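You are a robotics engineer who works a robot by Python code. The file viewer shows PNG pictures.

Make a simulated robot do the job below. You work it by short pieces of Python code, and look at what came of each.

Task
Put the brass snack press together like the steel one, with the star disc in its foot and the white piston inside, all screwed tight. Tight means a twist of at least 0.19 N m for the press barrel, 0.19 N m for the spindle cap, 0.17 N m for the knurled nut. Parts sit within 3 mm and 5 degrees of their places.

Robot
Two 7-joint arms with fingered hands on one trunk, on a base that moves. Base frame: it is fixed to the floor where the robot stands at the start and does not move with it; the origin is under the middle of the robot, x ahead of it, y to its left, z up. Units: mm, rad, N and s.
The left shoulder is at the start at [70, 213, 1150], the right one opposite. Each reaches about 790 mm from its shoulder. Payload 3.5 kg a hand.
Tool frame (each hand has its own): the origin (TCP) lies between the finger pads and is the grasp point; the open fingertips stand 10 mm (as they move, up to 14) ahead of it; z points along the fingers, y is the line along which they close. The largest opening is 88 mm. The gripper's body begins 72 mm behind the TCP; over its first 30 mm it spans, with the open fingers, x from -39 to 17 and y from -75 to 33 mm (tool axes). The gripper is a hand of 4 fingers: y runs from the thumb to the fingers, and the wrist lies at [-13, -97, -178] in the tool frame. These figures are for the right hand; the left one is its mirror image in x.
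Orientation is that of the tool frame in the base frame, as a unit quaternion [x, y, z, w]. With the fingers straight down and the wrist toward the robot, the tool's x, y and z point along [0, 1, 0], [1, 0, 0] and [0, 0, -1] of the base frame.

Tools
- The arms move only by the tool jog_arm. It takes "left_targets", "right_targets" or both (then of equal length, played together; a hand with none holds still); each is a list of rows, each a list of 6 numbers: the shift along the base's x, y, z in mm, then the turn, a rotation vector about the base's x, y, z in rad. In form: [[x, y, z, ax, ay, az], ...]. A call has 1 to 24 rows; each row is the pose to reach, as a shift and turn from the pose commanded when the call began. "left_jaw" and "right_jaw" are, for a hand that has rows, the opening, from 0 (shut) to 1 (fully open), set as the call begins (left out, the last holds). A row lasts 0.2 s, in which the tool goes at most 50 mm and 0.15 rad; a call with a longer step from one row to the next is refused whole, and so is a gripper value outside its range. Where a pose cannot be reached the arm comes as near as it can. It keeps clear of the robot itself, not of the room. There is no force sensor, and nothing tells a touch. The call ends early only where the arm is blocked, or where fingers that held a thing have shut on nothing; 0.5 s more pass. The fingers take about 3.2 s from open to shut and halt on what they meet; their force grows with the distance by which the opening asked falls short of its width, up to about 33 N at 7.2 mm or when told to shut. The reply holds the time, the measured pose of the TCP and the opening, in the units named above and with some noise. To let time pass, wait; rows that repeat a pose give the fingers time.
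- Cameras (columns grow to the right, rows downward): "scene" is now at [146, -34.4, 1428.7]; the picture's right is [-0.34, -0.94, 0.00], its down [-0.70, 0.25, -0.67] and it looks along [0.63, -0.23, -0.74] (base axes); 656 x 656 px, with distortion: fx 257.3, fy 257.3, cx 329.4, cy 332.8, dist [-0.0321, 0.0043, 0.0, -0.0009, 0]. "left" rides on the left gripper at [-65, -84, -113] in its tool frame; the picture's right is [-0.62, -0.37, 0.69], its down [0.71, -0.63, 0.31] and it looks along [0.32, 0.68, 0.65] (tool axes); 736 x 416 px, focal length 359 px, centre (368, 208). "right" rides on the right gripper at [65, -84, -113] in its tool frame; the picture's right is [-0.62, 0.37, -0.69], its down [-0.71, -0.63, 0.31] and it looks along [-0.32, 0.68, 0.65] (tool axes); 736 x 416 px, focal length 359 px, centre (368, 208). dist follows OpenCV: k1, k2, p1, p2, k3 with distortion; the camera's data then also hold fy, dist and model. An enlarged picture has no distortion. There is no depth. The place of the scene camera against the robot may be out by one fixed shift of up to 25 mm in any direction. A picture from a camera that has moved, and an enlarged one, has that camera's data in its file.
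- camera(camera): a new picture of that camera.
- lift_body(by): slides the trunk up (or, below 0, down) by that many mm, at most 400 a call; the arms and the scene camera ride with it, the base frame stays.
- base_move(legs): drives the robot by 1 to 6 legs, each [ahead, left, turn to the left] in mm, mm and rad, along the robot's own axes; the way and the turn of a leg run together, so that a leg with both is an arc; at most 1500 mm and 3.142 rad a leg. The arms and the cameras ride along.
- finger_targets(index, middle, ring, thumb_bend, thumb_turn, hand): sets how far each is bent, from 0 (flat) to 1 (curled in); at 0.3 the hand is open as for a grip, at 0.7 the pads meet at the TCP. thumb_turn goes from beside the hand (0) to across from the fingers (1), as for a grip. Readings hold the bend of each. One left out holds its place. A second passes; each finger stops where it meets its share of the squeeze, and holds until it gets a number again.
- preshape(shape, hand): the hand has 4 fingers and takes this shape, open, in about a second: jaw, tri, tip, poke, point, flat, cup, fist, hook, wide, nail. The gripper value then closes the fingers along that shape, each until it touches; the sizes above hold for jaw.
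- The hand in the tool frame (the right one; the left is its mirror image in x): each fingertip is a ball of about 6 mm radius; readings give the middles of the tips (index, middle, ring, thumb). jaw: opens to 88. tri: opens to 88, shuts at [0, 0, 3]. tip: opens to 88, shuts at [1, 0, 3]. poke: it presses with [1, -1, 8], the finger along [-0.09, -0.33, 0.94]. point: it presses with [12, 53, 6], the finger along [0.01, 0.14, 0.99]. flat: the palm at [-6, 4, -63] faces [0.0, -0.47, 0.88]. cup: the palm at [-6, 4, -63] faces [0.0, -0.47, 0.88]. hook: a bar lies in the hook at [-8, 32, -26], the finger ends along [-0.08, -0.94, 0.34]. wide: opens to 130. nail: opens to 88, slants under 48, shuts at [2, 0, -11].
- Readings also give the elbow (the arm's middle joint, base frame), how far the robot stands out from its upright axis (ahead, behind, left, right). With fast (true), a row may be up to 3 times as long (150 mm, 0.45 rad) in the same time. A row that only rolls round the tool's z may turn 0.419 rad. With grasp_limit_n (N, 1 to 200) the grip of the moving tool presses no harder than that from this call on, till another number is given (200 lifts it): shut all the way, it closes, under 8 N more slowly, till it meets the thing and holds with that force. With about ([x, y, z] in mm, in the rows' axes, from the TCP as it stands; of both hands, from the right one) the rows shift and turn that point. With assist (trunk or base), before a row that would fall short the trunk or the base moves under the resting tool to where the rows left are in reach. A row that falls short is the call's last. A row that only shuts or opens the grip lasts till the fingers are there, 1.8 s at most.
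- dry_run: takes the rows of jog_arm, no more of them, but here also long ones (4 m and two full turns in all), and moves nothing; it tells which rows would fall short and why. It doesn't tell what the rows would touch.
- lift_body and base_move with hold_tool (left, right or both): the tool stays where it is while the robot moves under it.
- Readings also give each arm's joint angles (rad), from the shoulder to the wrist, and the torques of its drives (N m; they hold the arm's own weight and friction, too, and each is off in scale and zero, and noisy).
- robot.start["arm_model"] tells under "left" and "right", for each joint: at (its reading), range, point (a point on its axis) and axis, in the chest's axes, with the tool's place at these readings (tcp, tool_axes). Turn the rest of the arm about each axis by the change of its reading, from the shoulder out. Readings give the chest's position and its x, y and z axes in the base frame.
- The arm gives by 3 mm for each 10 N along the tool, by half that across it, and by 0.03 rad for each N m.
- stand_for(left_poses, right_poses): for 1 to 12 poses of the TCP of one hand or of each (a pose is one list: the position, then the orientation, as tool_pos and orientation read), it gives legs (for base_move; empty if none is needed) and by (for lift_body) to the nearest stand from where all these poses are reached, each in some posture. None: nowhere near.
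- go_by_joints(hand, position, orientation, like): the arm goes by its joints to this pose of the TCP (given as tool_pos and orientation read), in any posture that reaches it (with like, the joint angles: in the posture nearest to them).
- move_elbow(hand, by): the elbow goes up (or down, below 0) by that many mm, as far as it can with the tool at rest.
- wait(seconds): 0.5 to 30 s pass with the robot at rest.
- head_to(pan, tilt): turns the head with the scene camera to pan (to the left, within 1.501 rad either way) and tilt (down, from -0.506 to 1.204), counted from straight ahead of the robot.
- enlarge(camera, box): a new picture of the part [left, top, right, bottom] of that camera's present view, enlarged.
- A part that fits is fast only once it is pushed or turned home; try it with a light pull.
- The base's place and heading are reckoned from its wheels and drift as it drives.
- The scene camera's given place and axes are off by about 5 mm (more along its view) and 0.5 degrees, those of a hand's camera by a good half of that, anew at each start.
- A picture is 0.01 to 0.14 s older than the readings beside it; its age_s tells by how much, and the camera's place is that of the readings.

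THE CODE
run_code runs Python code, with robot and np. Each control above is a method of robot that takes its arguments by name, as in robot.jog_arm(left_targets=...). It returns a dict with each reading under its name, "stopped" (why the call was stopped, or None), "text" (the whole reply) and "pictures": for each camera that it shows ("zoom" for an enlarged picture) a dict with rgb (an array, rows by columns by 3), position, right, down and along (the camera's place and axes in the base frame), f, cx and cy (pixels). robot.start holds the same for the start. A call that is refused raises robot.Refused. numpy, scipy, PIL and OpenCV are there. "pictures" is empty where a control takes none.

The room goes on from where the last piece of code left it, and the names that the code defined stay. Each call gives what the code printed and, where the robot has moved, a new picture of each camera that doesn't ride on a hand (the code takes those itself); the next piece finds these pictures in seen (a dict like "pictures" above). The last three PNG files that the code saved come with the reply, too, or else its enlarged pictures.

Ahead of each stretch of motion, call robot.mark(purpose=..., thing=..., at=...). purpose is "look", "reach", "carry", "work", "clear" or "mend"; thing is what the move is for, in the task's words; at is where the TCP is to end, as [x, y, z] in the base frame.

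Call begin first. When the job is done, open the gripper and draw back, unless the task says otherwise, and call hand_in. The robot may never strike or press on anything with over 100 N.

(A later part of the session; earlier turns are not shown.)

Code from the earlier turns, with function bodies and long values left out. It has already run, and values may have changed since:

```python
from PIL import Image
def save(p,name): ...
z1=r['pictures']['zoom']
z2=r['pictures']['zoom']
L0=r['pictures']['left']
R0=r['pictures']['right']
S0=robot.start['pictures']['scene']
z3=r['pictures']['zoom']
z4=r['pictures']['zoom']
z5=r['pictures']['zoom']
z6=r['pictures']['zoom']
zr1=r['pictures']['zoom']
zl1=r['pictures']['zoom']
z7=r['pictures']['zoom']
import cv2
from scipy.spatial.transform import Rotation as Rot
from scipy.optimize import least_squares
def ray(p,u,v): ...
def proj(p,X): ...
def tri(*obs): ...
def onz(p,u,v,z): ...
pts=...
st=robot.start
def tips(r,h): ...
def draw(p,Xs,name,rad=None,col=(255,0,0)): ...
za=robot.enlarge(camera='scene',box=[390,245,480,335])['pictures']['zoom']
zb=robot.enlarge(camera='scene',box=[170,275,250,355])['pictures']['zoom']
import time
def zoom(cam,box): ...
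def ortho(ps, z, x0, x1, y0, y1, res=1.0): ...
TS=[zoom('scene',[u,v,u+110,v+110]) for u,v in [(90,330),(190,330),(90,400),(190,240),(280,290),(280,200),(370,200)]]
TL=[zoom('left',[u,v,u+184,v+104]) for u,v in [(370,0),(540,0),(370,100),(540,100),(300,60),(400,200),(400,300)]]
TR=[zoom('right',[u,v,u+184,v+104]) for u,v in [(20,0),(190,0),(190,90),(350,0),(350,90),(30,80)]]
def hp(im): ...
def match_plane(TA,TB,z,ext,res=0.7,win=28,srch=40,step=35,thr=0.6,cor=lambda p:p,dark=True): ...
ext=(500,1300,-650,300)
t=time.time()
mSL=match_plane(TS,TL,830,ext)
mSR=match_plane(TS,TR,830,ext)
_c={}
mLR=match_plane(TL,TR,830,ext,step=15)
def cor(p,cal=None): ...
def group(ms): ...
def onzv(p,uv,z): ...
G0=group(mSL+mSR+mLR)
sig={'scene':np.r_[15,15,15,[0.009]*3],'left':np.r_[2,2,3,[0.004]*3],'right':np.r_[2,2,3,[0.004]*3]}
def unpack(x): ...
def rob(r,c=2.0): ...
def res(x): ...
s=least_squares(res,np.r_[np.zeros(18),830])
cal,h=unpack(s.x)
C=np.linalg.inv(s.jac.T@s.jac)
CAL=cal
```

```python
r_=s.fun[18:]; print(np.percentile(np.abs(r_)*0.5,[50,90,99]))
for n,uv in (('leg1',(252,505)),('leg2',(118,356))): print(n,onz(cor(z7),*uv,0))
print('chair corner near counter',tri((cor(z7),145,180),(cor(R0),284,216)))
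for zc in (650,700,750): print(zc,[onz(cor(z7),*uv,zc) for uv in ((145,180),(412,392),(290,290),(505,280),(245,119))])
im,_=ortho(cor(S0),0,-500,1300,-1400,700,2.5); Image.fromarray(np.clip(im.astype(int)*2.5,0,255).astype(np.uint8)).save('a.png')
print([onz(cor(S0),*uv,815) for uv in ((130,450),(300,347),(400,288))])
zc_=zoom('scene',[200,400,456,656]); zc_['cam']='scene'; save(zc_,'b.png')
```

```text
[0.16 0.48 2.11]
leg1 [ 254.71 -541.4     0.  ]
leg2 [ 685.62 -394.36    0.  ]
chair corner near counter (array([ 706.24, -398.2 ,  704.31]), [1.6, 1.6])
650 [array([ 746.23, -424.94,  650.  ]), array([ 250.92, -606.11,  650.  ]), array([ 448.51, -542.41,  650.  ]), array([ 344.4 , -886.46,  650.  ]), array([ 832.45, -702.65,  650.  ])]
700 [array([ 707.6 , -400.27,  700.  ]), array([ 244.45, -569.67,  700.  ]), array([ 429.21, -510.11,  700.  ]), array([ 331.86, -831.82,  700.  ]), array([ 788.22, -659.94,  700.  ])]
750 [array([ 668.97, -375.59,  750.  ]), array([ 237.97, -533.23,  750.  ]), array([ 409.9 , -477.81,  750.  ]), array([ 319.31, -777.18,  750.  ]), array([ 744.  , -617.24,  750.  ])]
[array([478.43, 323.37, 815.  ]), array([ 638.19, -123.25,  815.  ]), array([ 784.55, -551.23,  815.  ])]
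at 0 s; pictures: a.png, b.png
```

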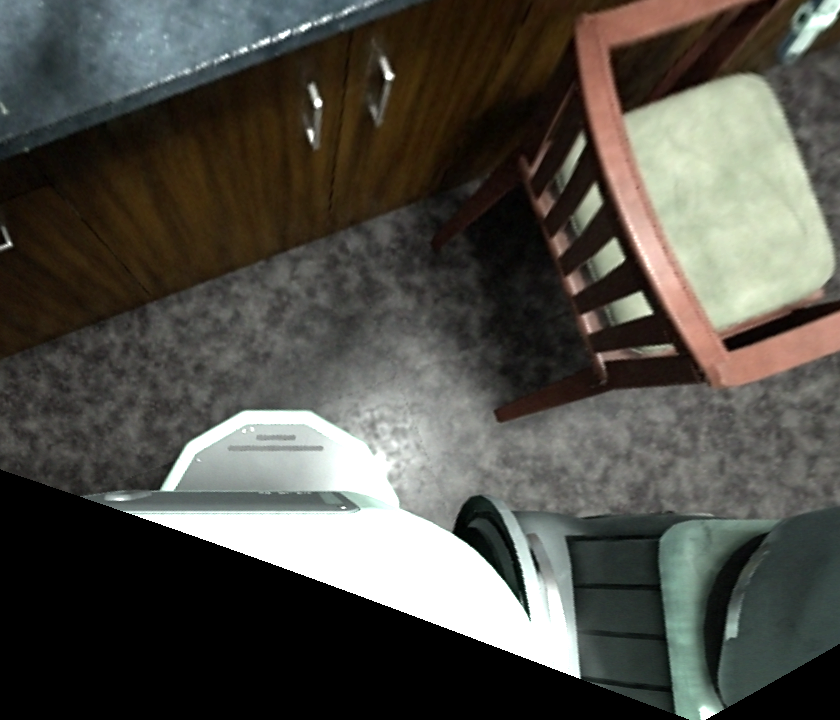

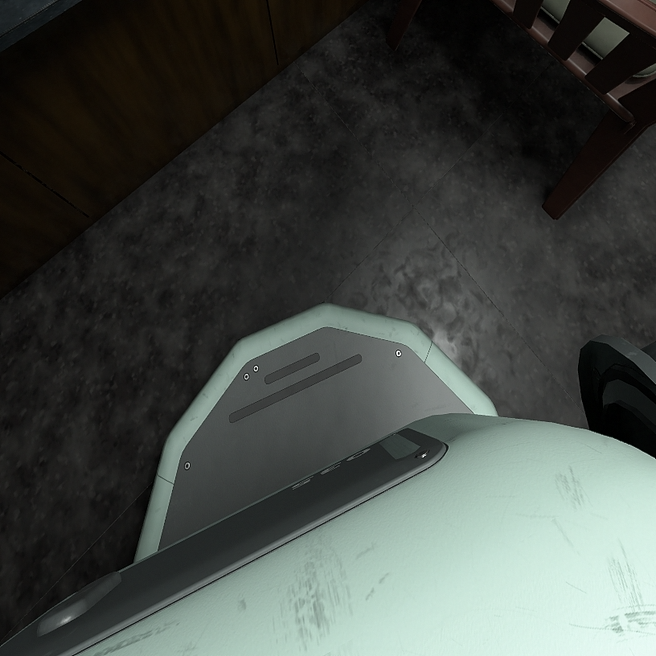

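```python
AM=robot.start['arm_model']
def rv(a,t):
    K=np.array([[0,-a[2],a[1]],[a[2],0,-a[0]],[-a[1],a[0],0]]); return np.eye(3)+np.sin(t)*K+(1-np.cos(t))*K@K
ARM={h:dict(at=np.array(m['at']),rng=np.array(m['range']),P=np.array(m['point']),A=np.array(m['axis'])/np.linalg.norm(m['axis'],axis=1)[:,None],tcp=np.array(m['tcp']),T=np.array(m['tool_axes']).T) for h,m in AM.items()}
def fk(h,q):
    m=ARM[h]; R=np.eye(3); t=np.zeros(3); Ps=[];As=[]
    for i in range(7):
        Ps.append(R@m['P'][i]+t); As.append(R@m['A'][i])
        Ri=rv(m['A'][i],q[i]-m['at'][i]); t=t+R@(m['P'][i]-Ri@m['P'][i]); R=R@Ri
    return R@m['tcp']+t,R@m['T'],np.array(Ps),np.array(As)
def jac(h,q):
    p,R,Ps,As=fk(h,q); return p,R,np.vstack([np.cross(As,p-Ps).T,As.T]),Ps
def ik(h,p,R,q0,it=60,mar=0.05):
    q=np.array(q0,float); lo,hi=ARM[h]['rng'].T; W=np.r_[[1/300]*3,1,1,1]
    for k in range(it):
        pp,RR,J,Ps=jac(h,q); e=np.r_[p-pp,Rot.from_matrix(R@RR.T).as_rotvec()]*W; J=J*W[:,None]
        if np.linalg.norm(e)<1e-3 and k>3: break
        Ji=J.T@np.linalg.inv(J@J.T+1e-4*np.eye(6))
        g=np.where(q<lo+0.35,lo+0.35-q,0)+np.where(q>hi-0.35,hi-0.35-q,0)
        dq=Ji@e+(np.eye(7)-Ji@J)@g*0.5
        dq*=min(1,0.3/np.abs(dq).max()); q=np.clip(q+dq,lo+mar,hi-mar)
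    return q,np.linalg.norm(e),Ps
def Rdown(yaw): return Rot.from_euler('z',yaw).as_matrix()@np.array([[0,1,0],[1,0,0],[0,0,-1.]])
def tochest(stand,p,R):
    x,y,th,zc=stand; Rz=Rot.from_euler('z',-th).as_matrix(); return Rz@(np.array(p)-[x,y,zc])-[3,0,0],Rz@R
U=np.array([0.9438,0.3305,0]);V=np.array([-0.3305,0.9438,0])
print('crank',onz(cor(z5),517,205,842),onz(cor(z5),427,235,868))
tg={'ring':(716,-58,845),'barrelscrew':(716,-58,900),'nutscrew':(716,-58,1005),'star':(890,-439,845),'nut':(923,-368,845),'piston':(979,-429,850),'barrel':(1007,-318,905),'cap':(1068,-417,905),'crank':(990,-640,845)}
def yawrange(stand,p,h='right'):
    ok=[]
    for sgn in (1,-1):
        q=ARM[h]['at']
        for yd in range(0,200,10):
            q2,e,Ps=ik(h,*tochest(stand,p,Rdown(np.radians(sgn*yd))),q)
            if e<3e-3: ok.append(sgn*yd); q=q2
            elif yd>60: break
    return (min(ok),max(ok)) if ok else None
t=time.time()
for stand in [(335,-195,0.0,1100),(335,-195,0.2,1100),(335,-195,0.337,1100),(335,-195,0.2,1150),(335,-195,0.337,1150)]:
    print(stand,{k:yawrange(stand,p) for k,p in tg.items()})
print(time.time()-t)
```

```text
crank [ 992.87 -641.05  842.  ] [ 949.74 -583.56  868.  ]
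(335, -195, 0.0, 1100) {'ring': (20, 160), 'barrelscrew': (10, 160), 'nutscrew': (0, 170), 'star': (-180, 190), 'nut': (-80, 120), 'piston': (-100, 80), 'barrel': (-40, 70), 'cap': (-40, 30), 'crank': (-80, 30)}
(335, -195, 0.2, 1100) {'ring': (10, 190), 'barrelscrew': (0, 190), 'nutscrew': (-10, 190), 'star': (-190, 190), 'nut': (-190, 190), 'piston': (-130, 100), 'barrel': (-100, 100), 'cap': (-70, 50), 'crank': (-110, 40)}
(335, -195, 0.337, 1100) {'ring': (-10, 190), 'barrelscrew': (-20, 190), 'nutscrew': (-30, 190), 'star': (-190, 190), 'nut': (-190, 190), 'piston': (-150, 120), 'barrel': (-120, 110), 'cap': (-90, 60), 'crank': (-120, 50)}
(335, -195, 0.2, 1150) {'ring': (10, 180), 'barrelscrew': (10, 190), 'nutscrew': (-10, 190), 'star': (-190, 190), 'nut': (-180, 190), 'piston': (-120, 100), 'barrel': (-90, 90), 'cap': (-70, 50), 'crank': (-100, 40)}
(335, -195, 0.337, 1150) {'ring': (0, 190), 'barrelscrew': (-10, 190), 'nutscrew': (-20, 190), 'star': (-190, 190), 'nut': (-190, 190), 'piston': (-140, 110), 'barrel': (-110, 110), 'cap': (-90, 60), 'crank': (-110, 40)}
4.3400866985321045
at 0 s; pictures: none, as the robot has not moved
```

```python
def zoom(cam,box):
    p=robot.enlarge(camera=cam,box=[float(b) for b in box])['pictures']['zoom']; p['cam']=cam; return p
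def shot(cam):
    p=robot.camera(camera=cam)['pictures'][cam]; p['cam']=cam; return p
def zoomat(full,X,mm):
    c=cor(full); u,v=proj(c,X)[0]; d=np.dot(np.array(X)-c['position'],c['along']); H,W=full['rgb'].shape[:2]
    hh=mm/2*full['f']/d; hh=min(hh,H/2); ww=hh*W/H
    u=np.clip(u,ww,W-ww); v=np.clip(v,hh,H-hh)
    return zoom(full['cam'],[u-ww,v-hh,u+ww,v+hh])
A0={}
A0['r_star']=zoomat(R0,(890,-439,838),80); A0['r_barrel']=zoomat(R0,(1007,-318,870),130); A0['r_cap']=zoomat(R0,(1068,-417,875),110)
A0['r_nut']=zoomat(R0,(923,-368,838),70);A0['r_piston']=zoomat(R0,(979,-429,838),80);A0['r_steel']=zoomat(R0,(1094,-526,920),170)
save(A0['r_star'],'a.png');save(A0['r_barrel'],'b.png');save(A0['r_cap'],'c.png')
print('kettle top',onz(cor(L0),338,160,950),onz(cor(L0),338,160,930),onz(cor(L0),372,183,815))
```

```text
kettle top [792.8  118.32 950.  ] [821.46 128.6  930.  ] [869.51 154.4  815.  ]
at 0 s; pictures: a.png, b.png, c.png
```

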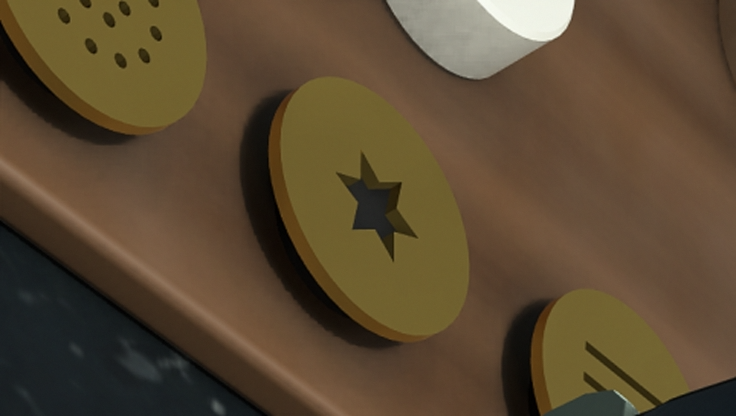

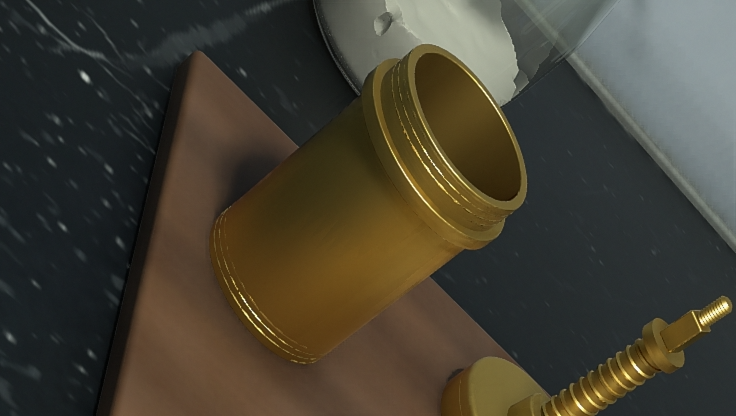

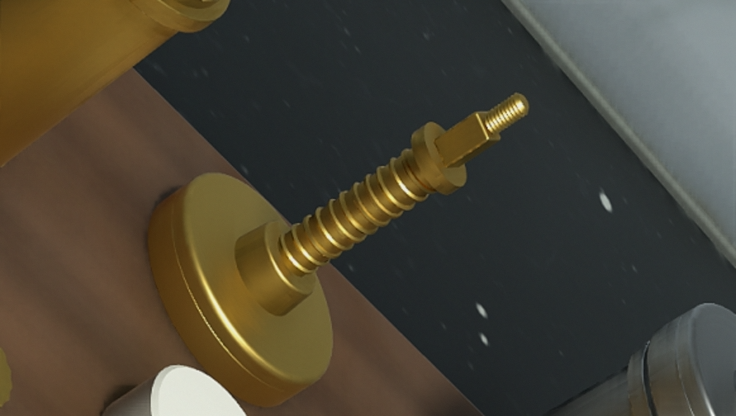

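```python
th=0.334
Vm=np.array([[np.sin(th)/th,-(1-np.cos(th))/th],[(1-np.cos(th))/th,np.sin(th)/th]])
leg=np.linalg.solve(Vm,[320,-186]); print(leg)
robot.mark(purpose='reach',thing='star disc',at=[862,-364,1072])
r=robot.base_move(legs=[[float(leg[0]),float(leg[1]),th]]); print(r['text'])
```

```text
[ 285.96 -237.71]
time: 2.2
left_tool_pos: [802.9, 39.1, 1079.4]
left_orientation: [0.58, 0.814, -0.001, -0.001]
left_grip_width: 87.8
left_shape: jaw
left_bend: [0.3, 0.3, 0.3, 0.3, 0.97]
left_fingertips: [[-5.8, 48.9, 1.8], [9.5, 50.3, 3.2], [23.2, 49.7, -0.1], [-0.4, -49.7, 0.8]]
left_joint angles: [2.642, 0.087, 0.709, 1.82, 0.691, -0.234, 0.079]
left_joint torques: [12.18, 4.26, 2.65, -4.54, 0.13, 0.39, 0.13]
left_elbow: [466.5, 94.4, 1399.5]
right_tool_pos: [864.3, -369.5, 1072.1]
right_orientation: [0.581, 0.814, -0.001, -0.001]
right_grip_width: 87.8
right_shape: jaw
right_bend: [0.3, 0.3, 0.3, 0.3, 0.97]
right_fingertips: [[4.3, 48.9, 1.8], [-8.7, 50.1, 2.6], [-23.0, 50.2, 0.0], [0.4, -50.1, 0.6]]
right_joint angles: [2.974, 0.112, -0.538, 2.136, -0.319, -0.222, -0.386]
right_joint torques: [7.8, -4.23, -0.84, -4.33, -0.26, 0.36, -0.03]
right_elbow: [541.1, -386.2, 1434.0]
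trunk travel left (down, up): [-713.0, 127.0]
robot x, y, heading: [319.3, -191.5, 0.336]
stands out: [595.0, 265.0, 283.0, 409.0]
chest position: [327.3, -188.1, 1149.7]
chest axes: [[0.9454, 0.3257, -0.006], [-0.3257, 0.9455, 0.0027], [0.0065, -0.0007, 1.0]]
head pan, tilt: [-0.346, 0.836]
at 2 s; pictures: scene
```

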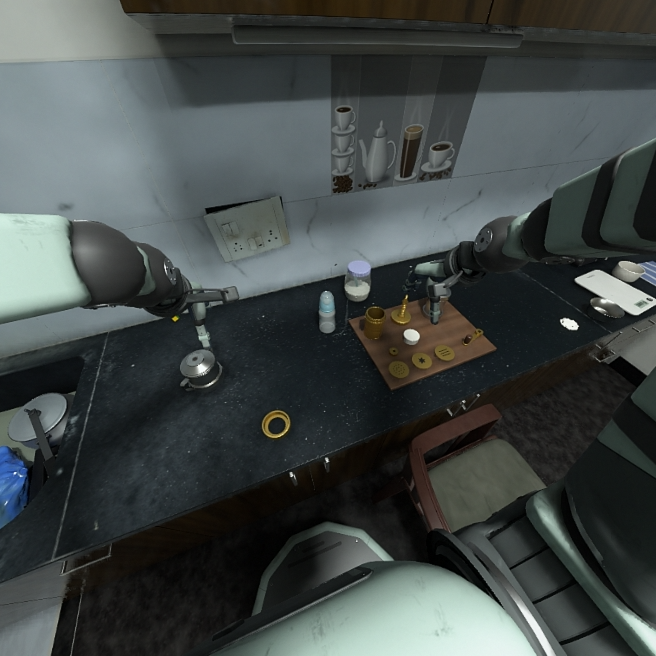

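```python
st1=r
S1=shot('scene');L1=shot('left');R1=shot('right'); save(L1,'a.png'); save(R1,'b.png')
for p in (S1,L1,R1): print({k:v for k,v in p.items() if k in('position','along','age_s')})
TS1=[zoom('scene',[u,v,u+130,v+130]) for u,v in [(80,400),(200,390),(300,350),(210,290),(330,270),(430,290),(90,330)]]
Image.fromarray(ortho([cor(p) for p in TS1],815,400,1300,-750,450,1.2)[0]).save('c.png')
```

```text
{'position': array([ 474.9, -173.5, 1428.1]), 'along': array([ 0.67, -0.01, -0.75]), 'age_s': 0.03}
{'position': array([ 746.3,  -49.3, 1192.5]), 'along': array([ 0.54,  0.53, -0.66]), 'age_s': 0.047}
{'position': array([ 763.1, -335.8, 1185.5]), 'along': array([ 0.75, -0.08, -0.66]), 'age_s': 0.034}
at 2 s; pictures: a.png, b.png, c.png
```

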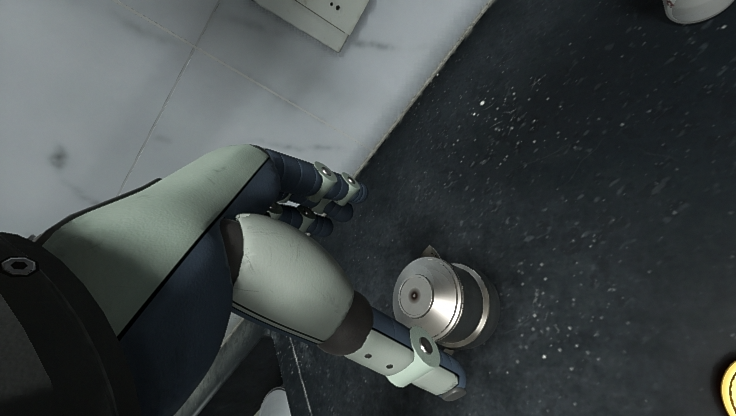

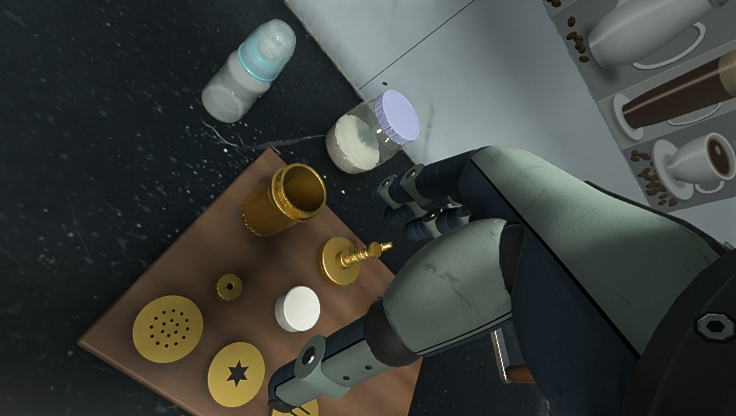

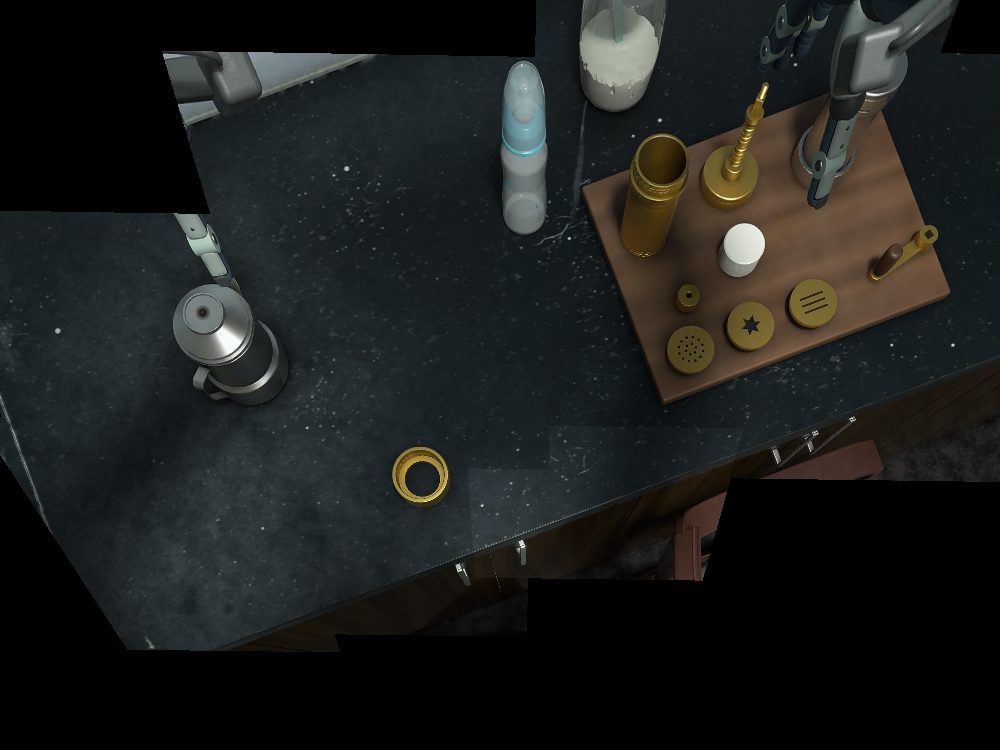

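```python
TL1=[zoom('left',[u,v,u+368,v+208]) for u,v in [(368,0),(368,208),(368,104)]]
TR1=[zoom('right',[u,v,u+368,v+208]) for u,v in [(0,0),(0,208),(0,104)]]
def vkey(p): return (p['cam'],)+tuple(np.round(p['position'],1))+tuple(np.round(p['along'],4))
ST0={vkey(S0),vkey(L0),vkey(R0)}
PAR=dict(cal={k:v.copy() for k,v in CAL.items()},base0=np.zeros(3),view={},h=814.3)
def cor(p,par=None):
    par=PAR if par is None else par
    if '_k' not in p:
        p['_k']=vkey(p); U_,_,Vt=np.linalg.svd(np.array([p['right'],p['down'],p['along']]).T); p['_M']=U_@Vt
    k=p['_k']; c=par['cal'][p['cam']]+par['view'].get(k,0); M=p['_M']
    M2=M@Rot.from_rotvec(c[3:]).as_matrix(); pos=np.array(p['position'])+M@c[:3]
    if k in ST0:
        b=par['base0']; Rz=rv([0,0,1],b[2]); pos=Rz@pos+[b[0],b[1],0]; M2=Rz@M2
    q=dict(p); q['position']=pos; q['right'],q['down'],q['along']=M2.T
    return q
def mp(TA,TB,ext=(500,1300,-650,300),**k):
    global _c; _c={}
    k.setdefault('srch',24); k.setdefault('thr',0.8); k.setdefault('step',45)
    ms=match_plane(TA,TB,PAR['h'],ext,cor=cor,**k)
    if len(ms)<5: return []
    A=np.array([m[5][:2] for m in ms]); B=A+np.array([m[6][:2] for m in ms])
    H,inl=cv2.findHomography(A,B,cv2.RANSAC,0.4)
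    ms=[m for m,i in zip(ms,inl.ravel()) if i and m[5]@U>580]
    print(len(ms),'matches, mean shift',np.mean([m[6] for m in ms],0)); return ms
t=time.time()
GG=[]
for A,B in ((TS,TL),(TS,TR),(TS,TS1),(TS1,TL1),(TS1,TR1),(TS1,TL),(TS1,TR)): GG+=group(mp(A,B))
print(time.time()-t)
PT=[]  # lists of (pic,u,v) for one 3D point
def adjust(show=True):
    global PAR
    keys=sorted({p['_k'] for g in GG for p in (g[0],g[2])}|{cor(o[0])['_k'] for ob in PT for o in ob})
    sv=np.r_[[0.4]*3,[0.0012]*3]; sb=np.array([8,8,0.01])
    def unp(x): return dict(cal={n:x[6*i:6*i+6]*sig[n] for i,n in enumerate(('scene','left','right'))},base0=x[18:21]*sb,h=815+x[21]*30,view={k:x[22+6*i:28+6*i]*sv for i,k in enumerate(keys)})
    def res(x):
        par=unp(x); r=[x]; cc={}
        def C(p):
            if id(p) not in cc: cc[id(p)]=cor(p,par)
            return cc[id(p)]
        for a,ua,b,ub in GG: r.append(rob((proj(C(a),onzv(C(b),ub,par['h']))-ua).ravel()/0.5))
        for ob in PT:
            X,_=tri(*[(C(p),u,v) for p,u,v in ob])
            for p,u,v in ob: r.append((proj(C(p),X)[0]-(u,v))/1.0)
        return np.concatenate(r)
    x0=np.concatenate([PAR['cal'][n]/sig[n] for n in ('scene','left','right')]+[PAR['base0']/sb,[(PAR['h']-815)/30]]+[PAR['view'].get(k,np.zeros(6))/sv for k in keys])
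    s=least_squares(res,x0,method='lm'); PAR=unp(s.x); sd=np.sqrt(np.diag(np.linalg.inv(s.jac.T@s.jac)))
    if show:
        print('h',PAR['h'],'+-',sd[21]*30,'base0',PAR['base0']*[1,1,1000],'rms px',np.std(s.fun[len(x0):])*0.5)
        for i,n in enumerate(('scene','left','right')): print(n,PAR['cal'][n]*[1,1,1,1000,1000,1000],'+-',sd[6*i:6*i+6]*sig[n]*[1,1,1,1000,1000,1000])
        for k in keys: print(k[0],np.array(k[1:4]),PAR['view'][k]*[1,1,1,1000,1000,1000])
adjust(); print(time.time()-t)
```

```text
111 matches, mean shift [ 0.02 -0.    0.  ]
54 matches, mean shift [-0.01 -0.06  0.  ]
297 matches, mean shift [2.53 0.4  0.  ]
143 matches, mean shift [-3.9  -0.96  0.  ]
63 matches, mean shift [-5.21 -1.29  0.  ]
140 matches, mean shift [-2.84 -0.32  0.  ]
55 matches, mean shift [-1.97 -0.36  0.  ]
17.292659759521484
h 815.2393591136081 +- 4.1875806756693175 base0 [ 0.13  3.47 -5.21] rms px 0.09964732639296138
scene [ 9.38  1.56 11.05  0.09 -4.28  2.2 ] +- [1.73 1.54 3.5  0.91 1.99 2.15]
left [ 0.04  0.97 -1.61 -3.56 -4.46  2.3 ] +- [1.69 1.61 2.21 1.98 1.26 1.88]
right [ 0.51 -0.53  1.63 -1.82 -0.15  3.43] +- [1.58 1.81 2.07 2.   1.27 1.92]
left [ 444.4   -7.6 1194.1] [ 0.42  0.42  0.01 -0.53 -0.82  1.02]
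left [ 746.3  -49.3 1192.5] [-0.42 -0.38 -0.04  0.21  0.42 -0.81]
right [ 368.7 -283.6 1185.2] [-0.18  0.34 -0.79 -0.16 -0.93 -0.31]
right [ 763.1 -335.8 1185.5] [ 0.2  -0.36  0.82 -0.01  0.92  0.62]
scene [ 146.   -34.4 1428.7] [-0.27 -1.01  0.7  -0.06 -0.54 -0.66]
scene [ 474.9 -173.5 1428.1] [ 0.28  1.01 -0.69  0.06  0.47  0.7 ]
18.89526653289795
at 2 s; pictures: 057_zoom.png, 058_zoom.png, 059_zoom.png
```

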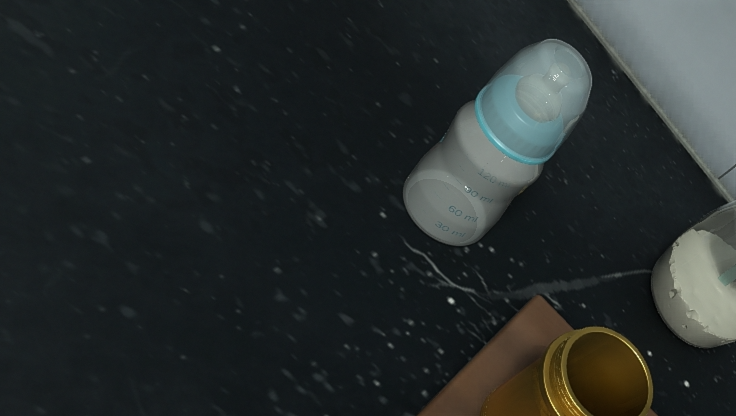

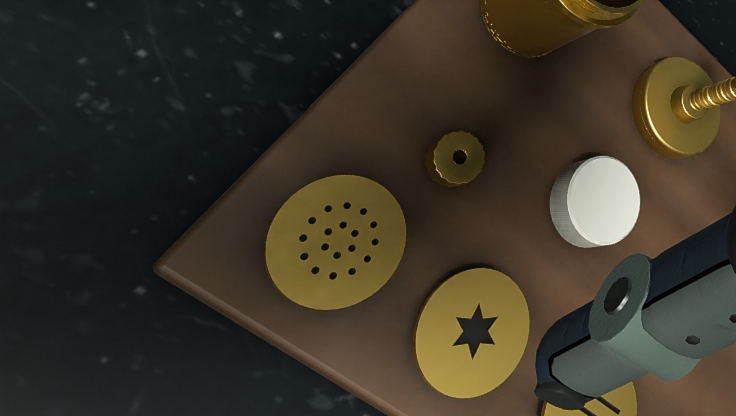

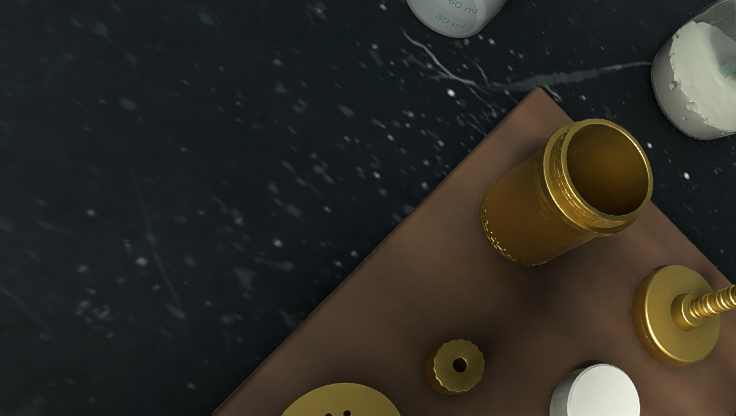

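```python
A1={}
pos={'ring':(716,-58,828),'star':(888,-440,838),'nut':(921,-369,836),'piston':(977,-430,836),'barrel':(1005,-320,870),'cap':(1066,-419,872),'crank':(968,-615,840)}
szs={'ring':100,'star':90,'nut':70,'piston':80,'barrel':130,'cap':130,'crank':120}
for k in pos:
    A1['s_'+k]=zoomat(S1,pos[k],szs[k])
    if k not in('ring','crank'): A1['r_'+k]=zoomat(R1,pos[k],szs[k]*0.85)
def circ(c,r,a0=0,a1=2*np.pi,n=90,R=None):
    a=np.linspace(a0,a1,n); d=np.c_[np.cos(a)*r,np.sin(a)*r,0*a]
    return np.array(c)+(d if R is None else d@R.T)
from scipy.ndimage import map_coordinates,gaussian_filter
def arc(p,c,part):
    a=np.arctan2(*(p['position'][:2]-np.array(c[:2]))[::-1])
    if part=='all': return (0,2*np.pi)
    if part=='near': return (a-1.4,a+1.4)
    if part=='far': return (a+np.pi-1.5,a+np.pi+1.5)
    return (a+part[0],a+part[1])
def edges(p,P,w):
    uv=proj(p,P); t=np.gradient(uv,axis=0); t/=np.linalg.norm(t,axis=1)[:,None]; n=np.c_[t[:,1],-t[:,0]]
    s=np.arange(-w,w+0.01,0.25); Q=uv[:,None]+s[None,:,None]*n[:,None]; H,W=p['rgb'].shape[:2]
    g=0
    for ch in range(3):
        im=gaussian_filter(p['rgb'][...,ch].astype(float),1.2); v=map_coordinates(im,[Q[...,1],Q[...,0]],order=1,mode='nearest'); g=g+np.gradient(gaussian_filter(v,(0,2)),axis=1)**2
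    k=g.argmax(1); ok=(k>1)&(k<len(s)-2)&(uv[:,0]>w)&(uv[:,0]<W-w)&(uv[:,1]>w)&(uv[:,1]<H-w)&(np.sqrt(g.max(1))>0.5)
    return Q[np.arange(len(k)),k],n,ok
def fitcirc(obs,x0,fix=(),ws=(10,5,3,2)):
    x=np.array(x0,float); free=[i for i in range(4) if i not in fix]; obs=[(cor(p),pt) for p,pt in obs]
    for w in ws:
        D=[]
        for p,pt in obs:
            ar=arc(p,x,pt); D.append((p,ar)+edges(p,circ(x[:3],x[3],*ar),w))
        def f(y):
            xx=x.copy(); xx[free]=y
            return np.concatenate([((proj(p,circ(xx[:3],xx[3],*ar))-E)*n).sum(1)[ok] for p,ar,E,n,ok in D])
        s=least_squares(f,x[free],loss='cauchy',f_scale=max(w/5,0.5)); x[free]=s.x
    return x,round(float(np.median(np.abs(s.fun))),2),len(s.fun)
def over(p,curves,pts=(),col=(255,0,0)):
    c=cor(p); im=p['rgb'].copy()
    for P in curves:
        if np.ndim(P)==1: P=circ(P[:3],P[3])
        cv2.polylines(im,[np.round(proj(c,P)*8).astype(np.int32)],False,col,1,cv2.LINE_AA,3)
    for X in pts:
        u,v=proj(c,X[:3])[0]; rr=2 if len(X)==3 else X[3]*c['f']/np.dot(np.array(X[:3])-c['position'],c['along'])
        cv2.circle(im,(int(u*8),int(v*8)),int(abs(rr)*8),(0,255,255),1,cv2.LINE_AA,3)
    return im
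def sheet(ims,name,cols=2):
    ims=[i['rgb'] if isinstance(i,dict) else i for i in ims]
    rows=[ims[i:i+cols] for i in range(0,len(ims),cols)]; W=max(i.shape[1] for i in ims)
    out=np.zeros((sum(max(i.shape[0] for i in r) for r in rows),W*min(cols,len(ims)),3),np.uint8); y=0
    for r in rows:
        for j,i in enumerate(r): out[y:y+i.shape[0],j*W:j*W+i.shape[1]]=i
        y+=max(i.shape[0] for i in r)
    Image.fromarray(out).save(name)
star=fitcirc([(A1['s_star'],'far'),(A1['r_star'],'far'),(A0['r_star'],'far'),(z6,'far')],(888,-440,840,27.5)); print('star',star)
pis=fitcirc([(A1['s_piston'],'all'),(A1['r_piston'],'all'),(A0['r_piston'],'all'),(z6,'all')],(977,-430,846,24)); print('piston',pis)
nut=fitcirc([(A1['s_nut'],'all'),(A1['r_nut'],'all'),(A0['r_nut'],'all'),(z6,'all')],(921,-369,843,3.4)); print('nut hole',nut)
ring=fitcirc([(A1['s_ring'],'far'),(z2,'far'),(zl1,'far')],(716,-58,836,33)); print('ring',ring)
bar=fitcirc([(A1['s_barrel'],'all'),(A1['r_barrel'],'all'),(A0['r_barrel'],'all'),(z4,'all')],(1005,-320,912,25),ws=(5,3,2)); print('barrel in',bar)
sheet([over(A1['s_star'],[star[0]]),over(A1['s_ring'],[ring[0]]),over(A0['r_star'],[star[0]]),over(zl1,[ring[0]])],'a.png')
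sheet([over(A1['s_barrel'],[bar[0]]),A1['s_crank'],over(A1['r_barrel'],[bar[0]]),over(A1['r_nut'],[nut[0]])],'b.png')
sheet([A1['s_cap'],over(A1['s_piston'],[pis[0]]),A1['r_cap'],A0['r_steel']],'c.png')
```

```text
star (array([ 890.1 , -440.76,  839.33,   27.04]), 0.26, 360)
piston (array([ 977.96, -430.43,  846.19,   23.48]), 0.48, 360)
nut hole (array([ 923.58, -368.97,  841.1 ,    3.43]), 0.47, 360)
ring (array([717.  , -57.97, 838.83,  31.08]), 0.51, 238)
barrel in (array([1004.63, -319.35,  912.51,   24.15]), 0.31, 360)
at 2 s; pictures: a.png, b.png, c.png
```

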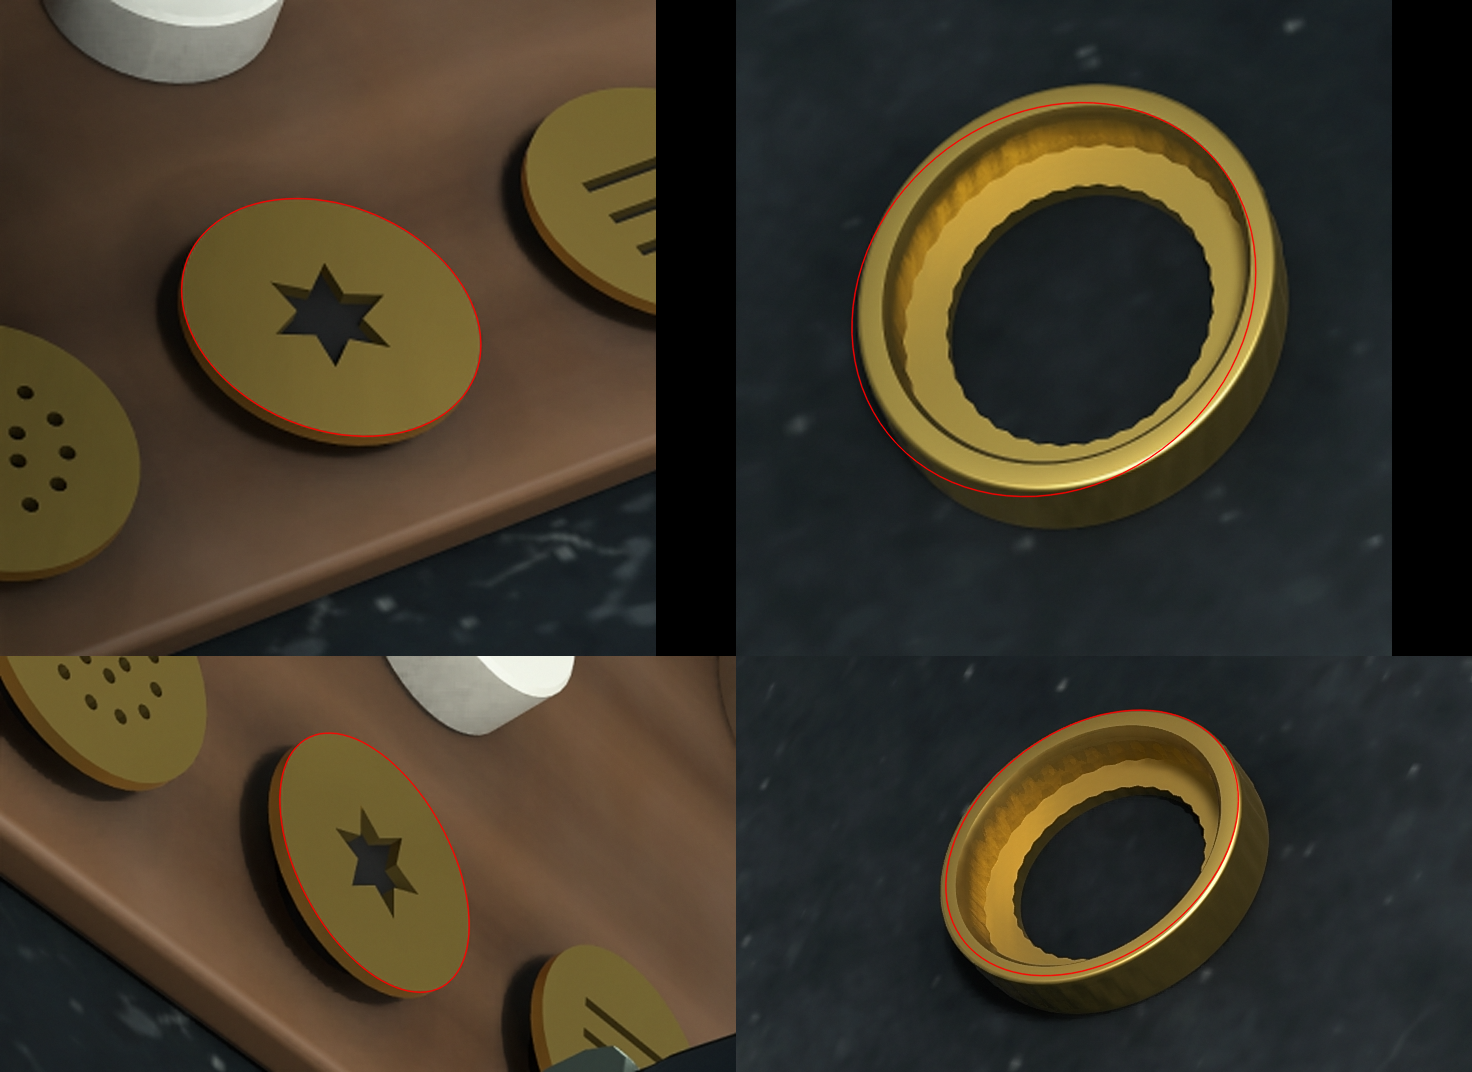

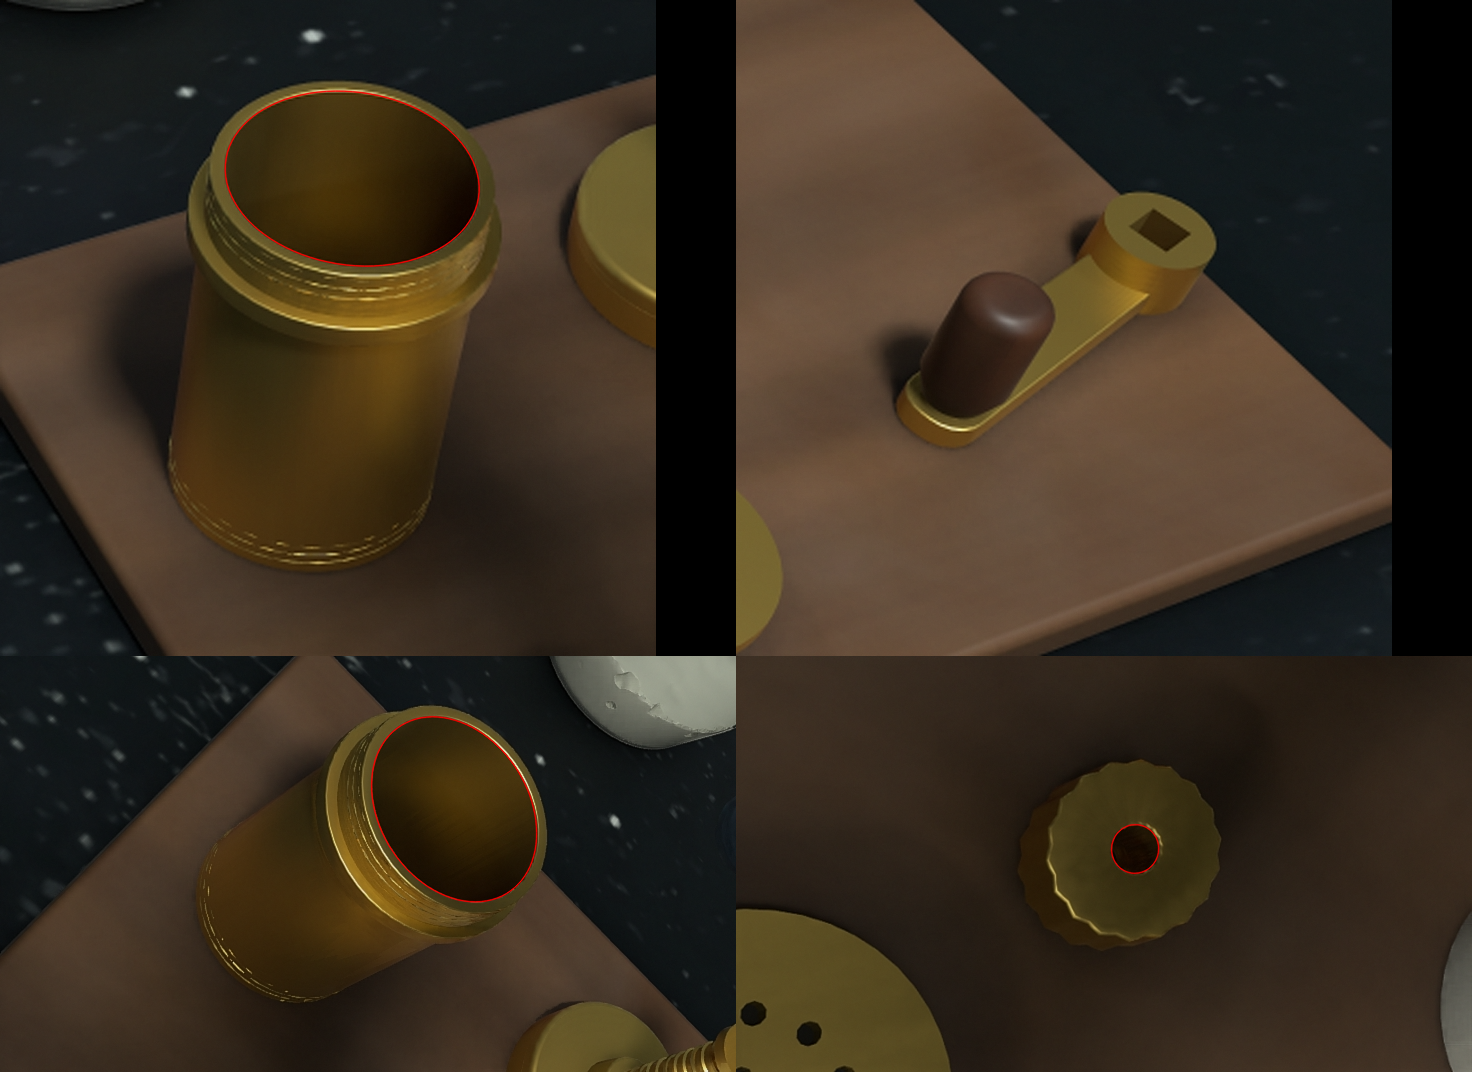

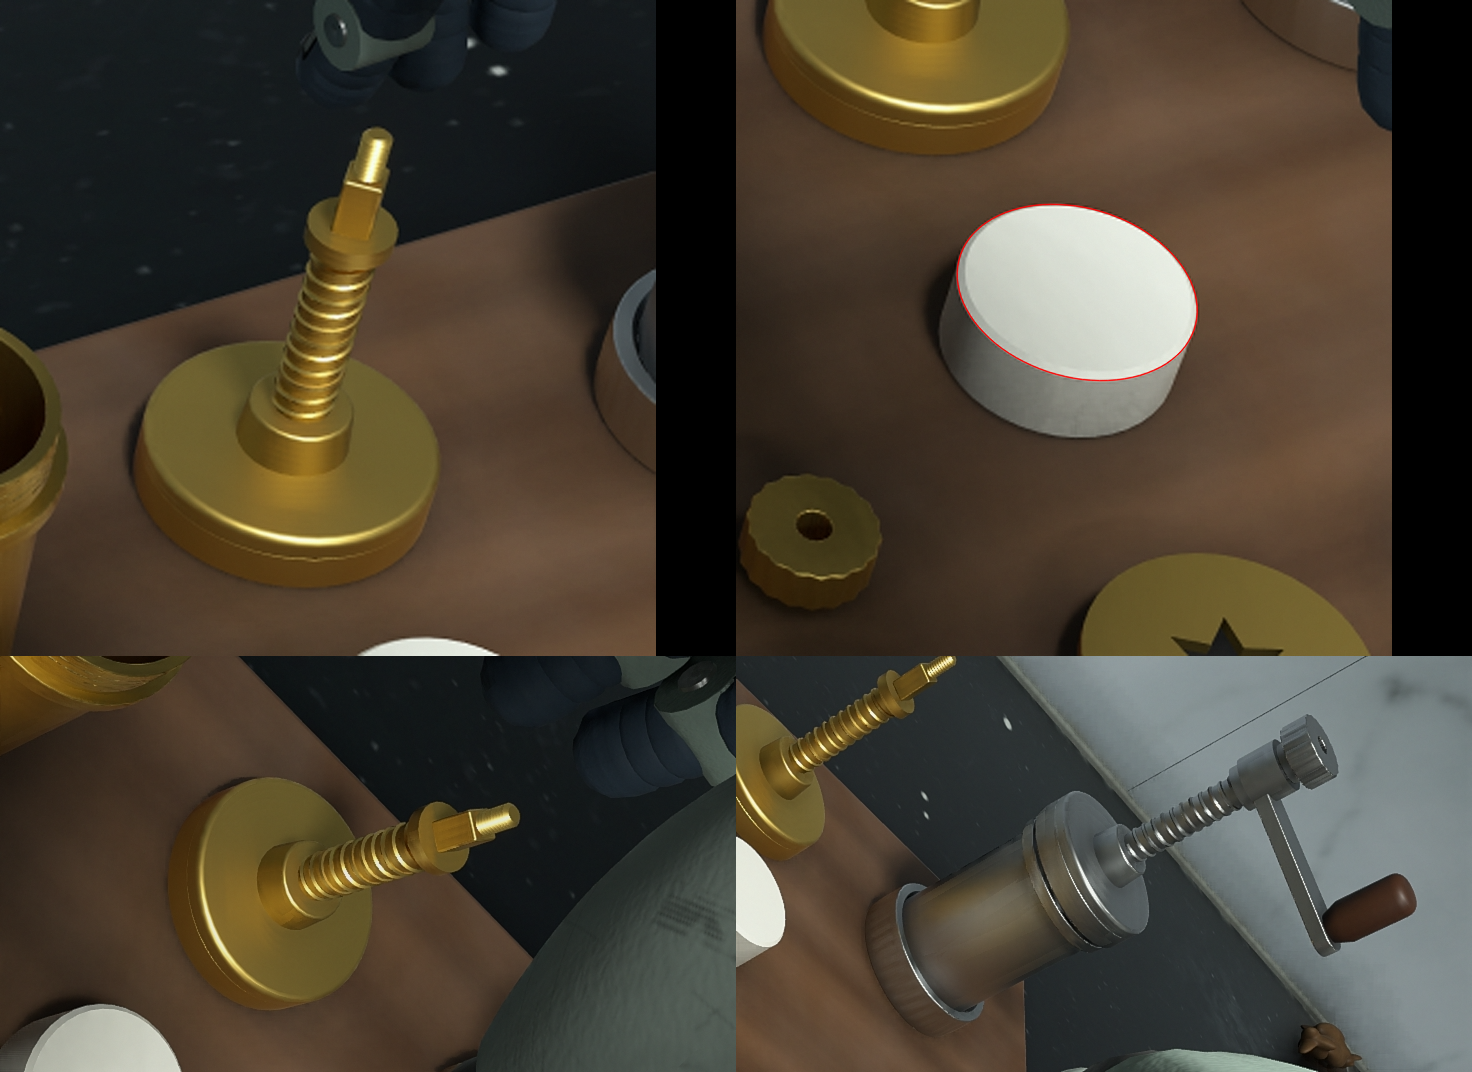

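```python
def zfrom(p,uv,c,r,side=1):
    p=cor(p); a=np.arctan2(*(p['position'][:2]-np.array(c[:2]))[::-1])
    f=lambda x: proj(p,[c[0]+r*np.cos(x[1]),c[1]+r*np.sin(x[1]),x[0]])[0]-uv
    return least_squares(f,[870,a+(0 if side>0 else np.pi)]).x[0]
c0=onz(cor(A1['s_ring']),330,286,834); print(c0)
rv_=[A1['s_ring'],z2,zl1]
ring=fitcirc([(p,'far') for p in rv_],(*c0,32.5),ws=(6,3,2))[0]; print('ring top',ring)
ri=fitcirc([(p,'far') for p in rv_],(*ring[:3],28.7),fix=(0,1,2),ws=(4,2)); print('ring inner',ri)
rb=fitcirc([(p,'near') for p in rv_],(*ring[:2],816,32.5),fix=(0,1),ws=(6,3,2)); print('ring bottom',rb)
rl=fitcirc([(p,'far') for p in rv_],(*ring[:2],819,22),fix=(0,1),ws=(6,3,2)); print('ledge',rl)
rl2=fitcirc([(p,'far') for p in rv_],(*rl[0][:3],28.4),fix=(0,1,2),ws=(6,3,2)); print('ledge outer',rl2)
sheet([over(A1['s_ring'],[ring,ri[0],rb[0],rl[0]]),over(z2,[ring,ri[0],rb[0],rl[0]])],'a.png')
V4=lambda k,z:[A1['s_'+k],A1['r_'+k],A0['r_'+k],z]
print('disc bottom',fitcirc([(p,'near') for p in (A0['r_star'],z6,A1['s_star'])],(*star[0][:2],835.5,27.04),fix=(0,1,3),ws=(4,2)))
print('piston bottom',fitcirc([(p,'near') for p in V4('piston',z6)],(*pis[0][:2],827,23.5),fix=(0,1)))
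bb=fitcirc([(p,'near') for p in V4('barrel',z4)],(*bar[0][:2],827,27),fix=(0,1));print('barrel bottom',bb)
bo=fitcirc([(p,'far') for p in V4('barrel',z4)],(*bar[0][:3],27),fix=(0,1,2),ws=(4,2));print('barrel outer',bo)
print('flange',zfrom(A1['s_barrel'],(350,329),bar[0],30.5),zfrom(A1['s_barrel'],(350,344),bar[0],30.5))
print('nut outer',fitcirc([(p,'far') for p in V4('nut',z6)],(*nut[0][:3],12.5),ws=(6,3)),fitcirc([(p,'near') for p in V4('nut',z6)],(*nut[0][:2],827,12.5),fix=(0,1),ws=(6,3)))
tip=tri((cor(A1['s_cap']),377,135),(cor(A1['r_cap']),512,159),(cor(A0['r_cap']),523,102),(cor(z4),417,132)); print('tip',tip); tp=tip[0]
cb=fitcirc([(p,'near') for p in V4('cap',z4)],(*tp[:2],827,31.5),fix=(0,1)); print('cap bottom',cb)
ct=fitcirc([(p,'far') for p in V4('cap',z4)],(*tp[:2],840,31),fix=(0,1)); print('cap top',ct)
col=fitcirc([(p,'far') for p in V4('cap',z4)],(*tp[:2],900,9),fix=(0,1),ws=(6,3,2)); print('collar top',col)
print('square top',zfrom(A1['s_cap'],(365,186),tp,4),'square bottom',zfrom(A1['s_cap'],(352,238),tp,4),'boss top',zfrom(A1['s_cap'],(290,441),tp,11))
sn=tri((cor(z3),329,66),(cor(A0['r_steel']),587,90)); print('steel nut',sn); sn=sn[0]
print('steel: foot top',zfrom(z3,(280,555),sn,32.5),'foot bottom',zfrom(z3,(280,593),sn,32.5),'cap bottom',zfrom(z3,(300,390),sn,31.5),'cap top',zfrom(z3,(300,358),sn,31),'hub bottom',zfrom(z3,(322,170),sn,11),'nut bottom',zfrom(z3,(326,109),sn,12.5))
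hb=tri((cor(A1['s_crank']),424,230),(cor(z5),517,205))[0]
hub=fitcirc([(p,'all') for p in (A1['s_crank'],z5)],(*hb,11),ws=(6,3,2)); print('hub',hub)
sq=np.array([onz(cor(A1['s_crank']),u-736,v,hub[0][2]) for u,v in ((1154,209),(1191,232),(1167,251),(1129,229))]); print(sq,np.linalg.norm(sq-np.roll(sq,1,0),axis=1),np.degrees(np.arctan2(*(sq-np.roll(sq,1,0))[:,1::-1].T)))
print('knob',tri((cor(A1['s_crank']),271,303),(cor(z5),427,235)))
sheet([over(A1['s_cap'],[cb[0],ct[0],col[0]]),over(A1['s_barrel'],[bb[0],bo[0],np.r_[bar[0][:2],898,30.5]])],'b.png')
```

```text
[719.94 -58.64 834.  ]
ring top [721.78 -58.21 832.14  32.46]
ring inner (array([721.78, -58.21, 832.14,  28.81]), 0.27, 270)
ring bottom (array([721.78, -58.21, 816.08,  32.76]), 0.25, 270)
ledge (array([721.78, -58.21, 819.28,  21.06]), 0.26, 270)
ledge outer (array([721.78, -58.21, 819.28,  27.78]), 0.49, 262)
disc bottom (array([ 890.1 , -440.76,  836.31,   27.04]), 0.18, 270)
piston bottom (array([ 977.96, -430.43,  828.6 ,   23.42]), 0.25, 360)
barrel bottom (array([1004.63, -319.35,  829.96,   27.55]), 0.58, 356)
barrel outer (array([1004.63, -319.35,  912.51,   27.18]), 0.5, 360)
flange 901.8762836324674 897.8198969047728
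nut outer (array([ 923.48, -368.97,  841.26,   12.53]), 0.72, 360) (array([ 923.58, -368.97,  827.7 ,   11.76]), 0.96, 294)
tip (array([1064.83, -417.82,  925.72]), [0.3, 0.3, 0.1, 0.0])
cap bottom (array([1064.83, -417.82,  827.43,   31.47]), 0.27, 360)
cap top (array([1064.83, -417.82,  840.89,   31.15]), 0.44, 357)
collar top (array([1064.83, -417.82,  901.88,    9.11]), 0.27, 273)
square top 915.5810695095664 square bottom 901.8067051221698 boss top 850.1089890831698
steel nut (array([1085.94, -526.19, 1014.12]), [0.1, 0.1])
steel: foot top 844.9873422350968 foot bottom 828.8602151764243 cap bottom 911.240749535785 cap top 923.1752254471942 hub bottom 982.7827027719354 nut bottom 1004.4155120724753
hub (array([ 992.5 , -643.98,  841.31,   10.6 ]), 0.23, 180)
[[ 998.25 -645.14  841.31]
 [ 991.81 -650.1   841.31]
 [ 986.74 -643.12  841.31]
 [ 992.86 -637.84  841.31]] [9.08 8.12 8.63 8.08] [ -53.57 -142.45  125.98   40.81]
knob (array([ 954.  , -589.16,  864.01]), [0.3, 0.3])
at 2 s; pictures: a.png, b.png
```

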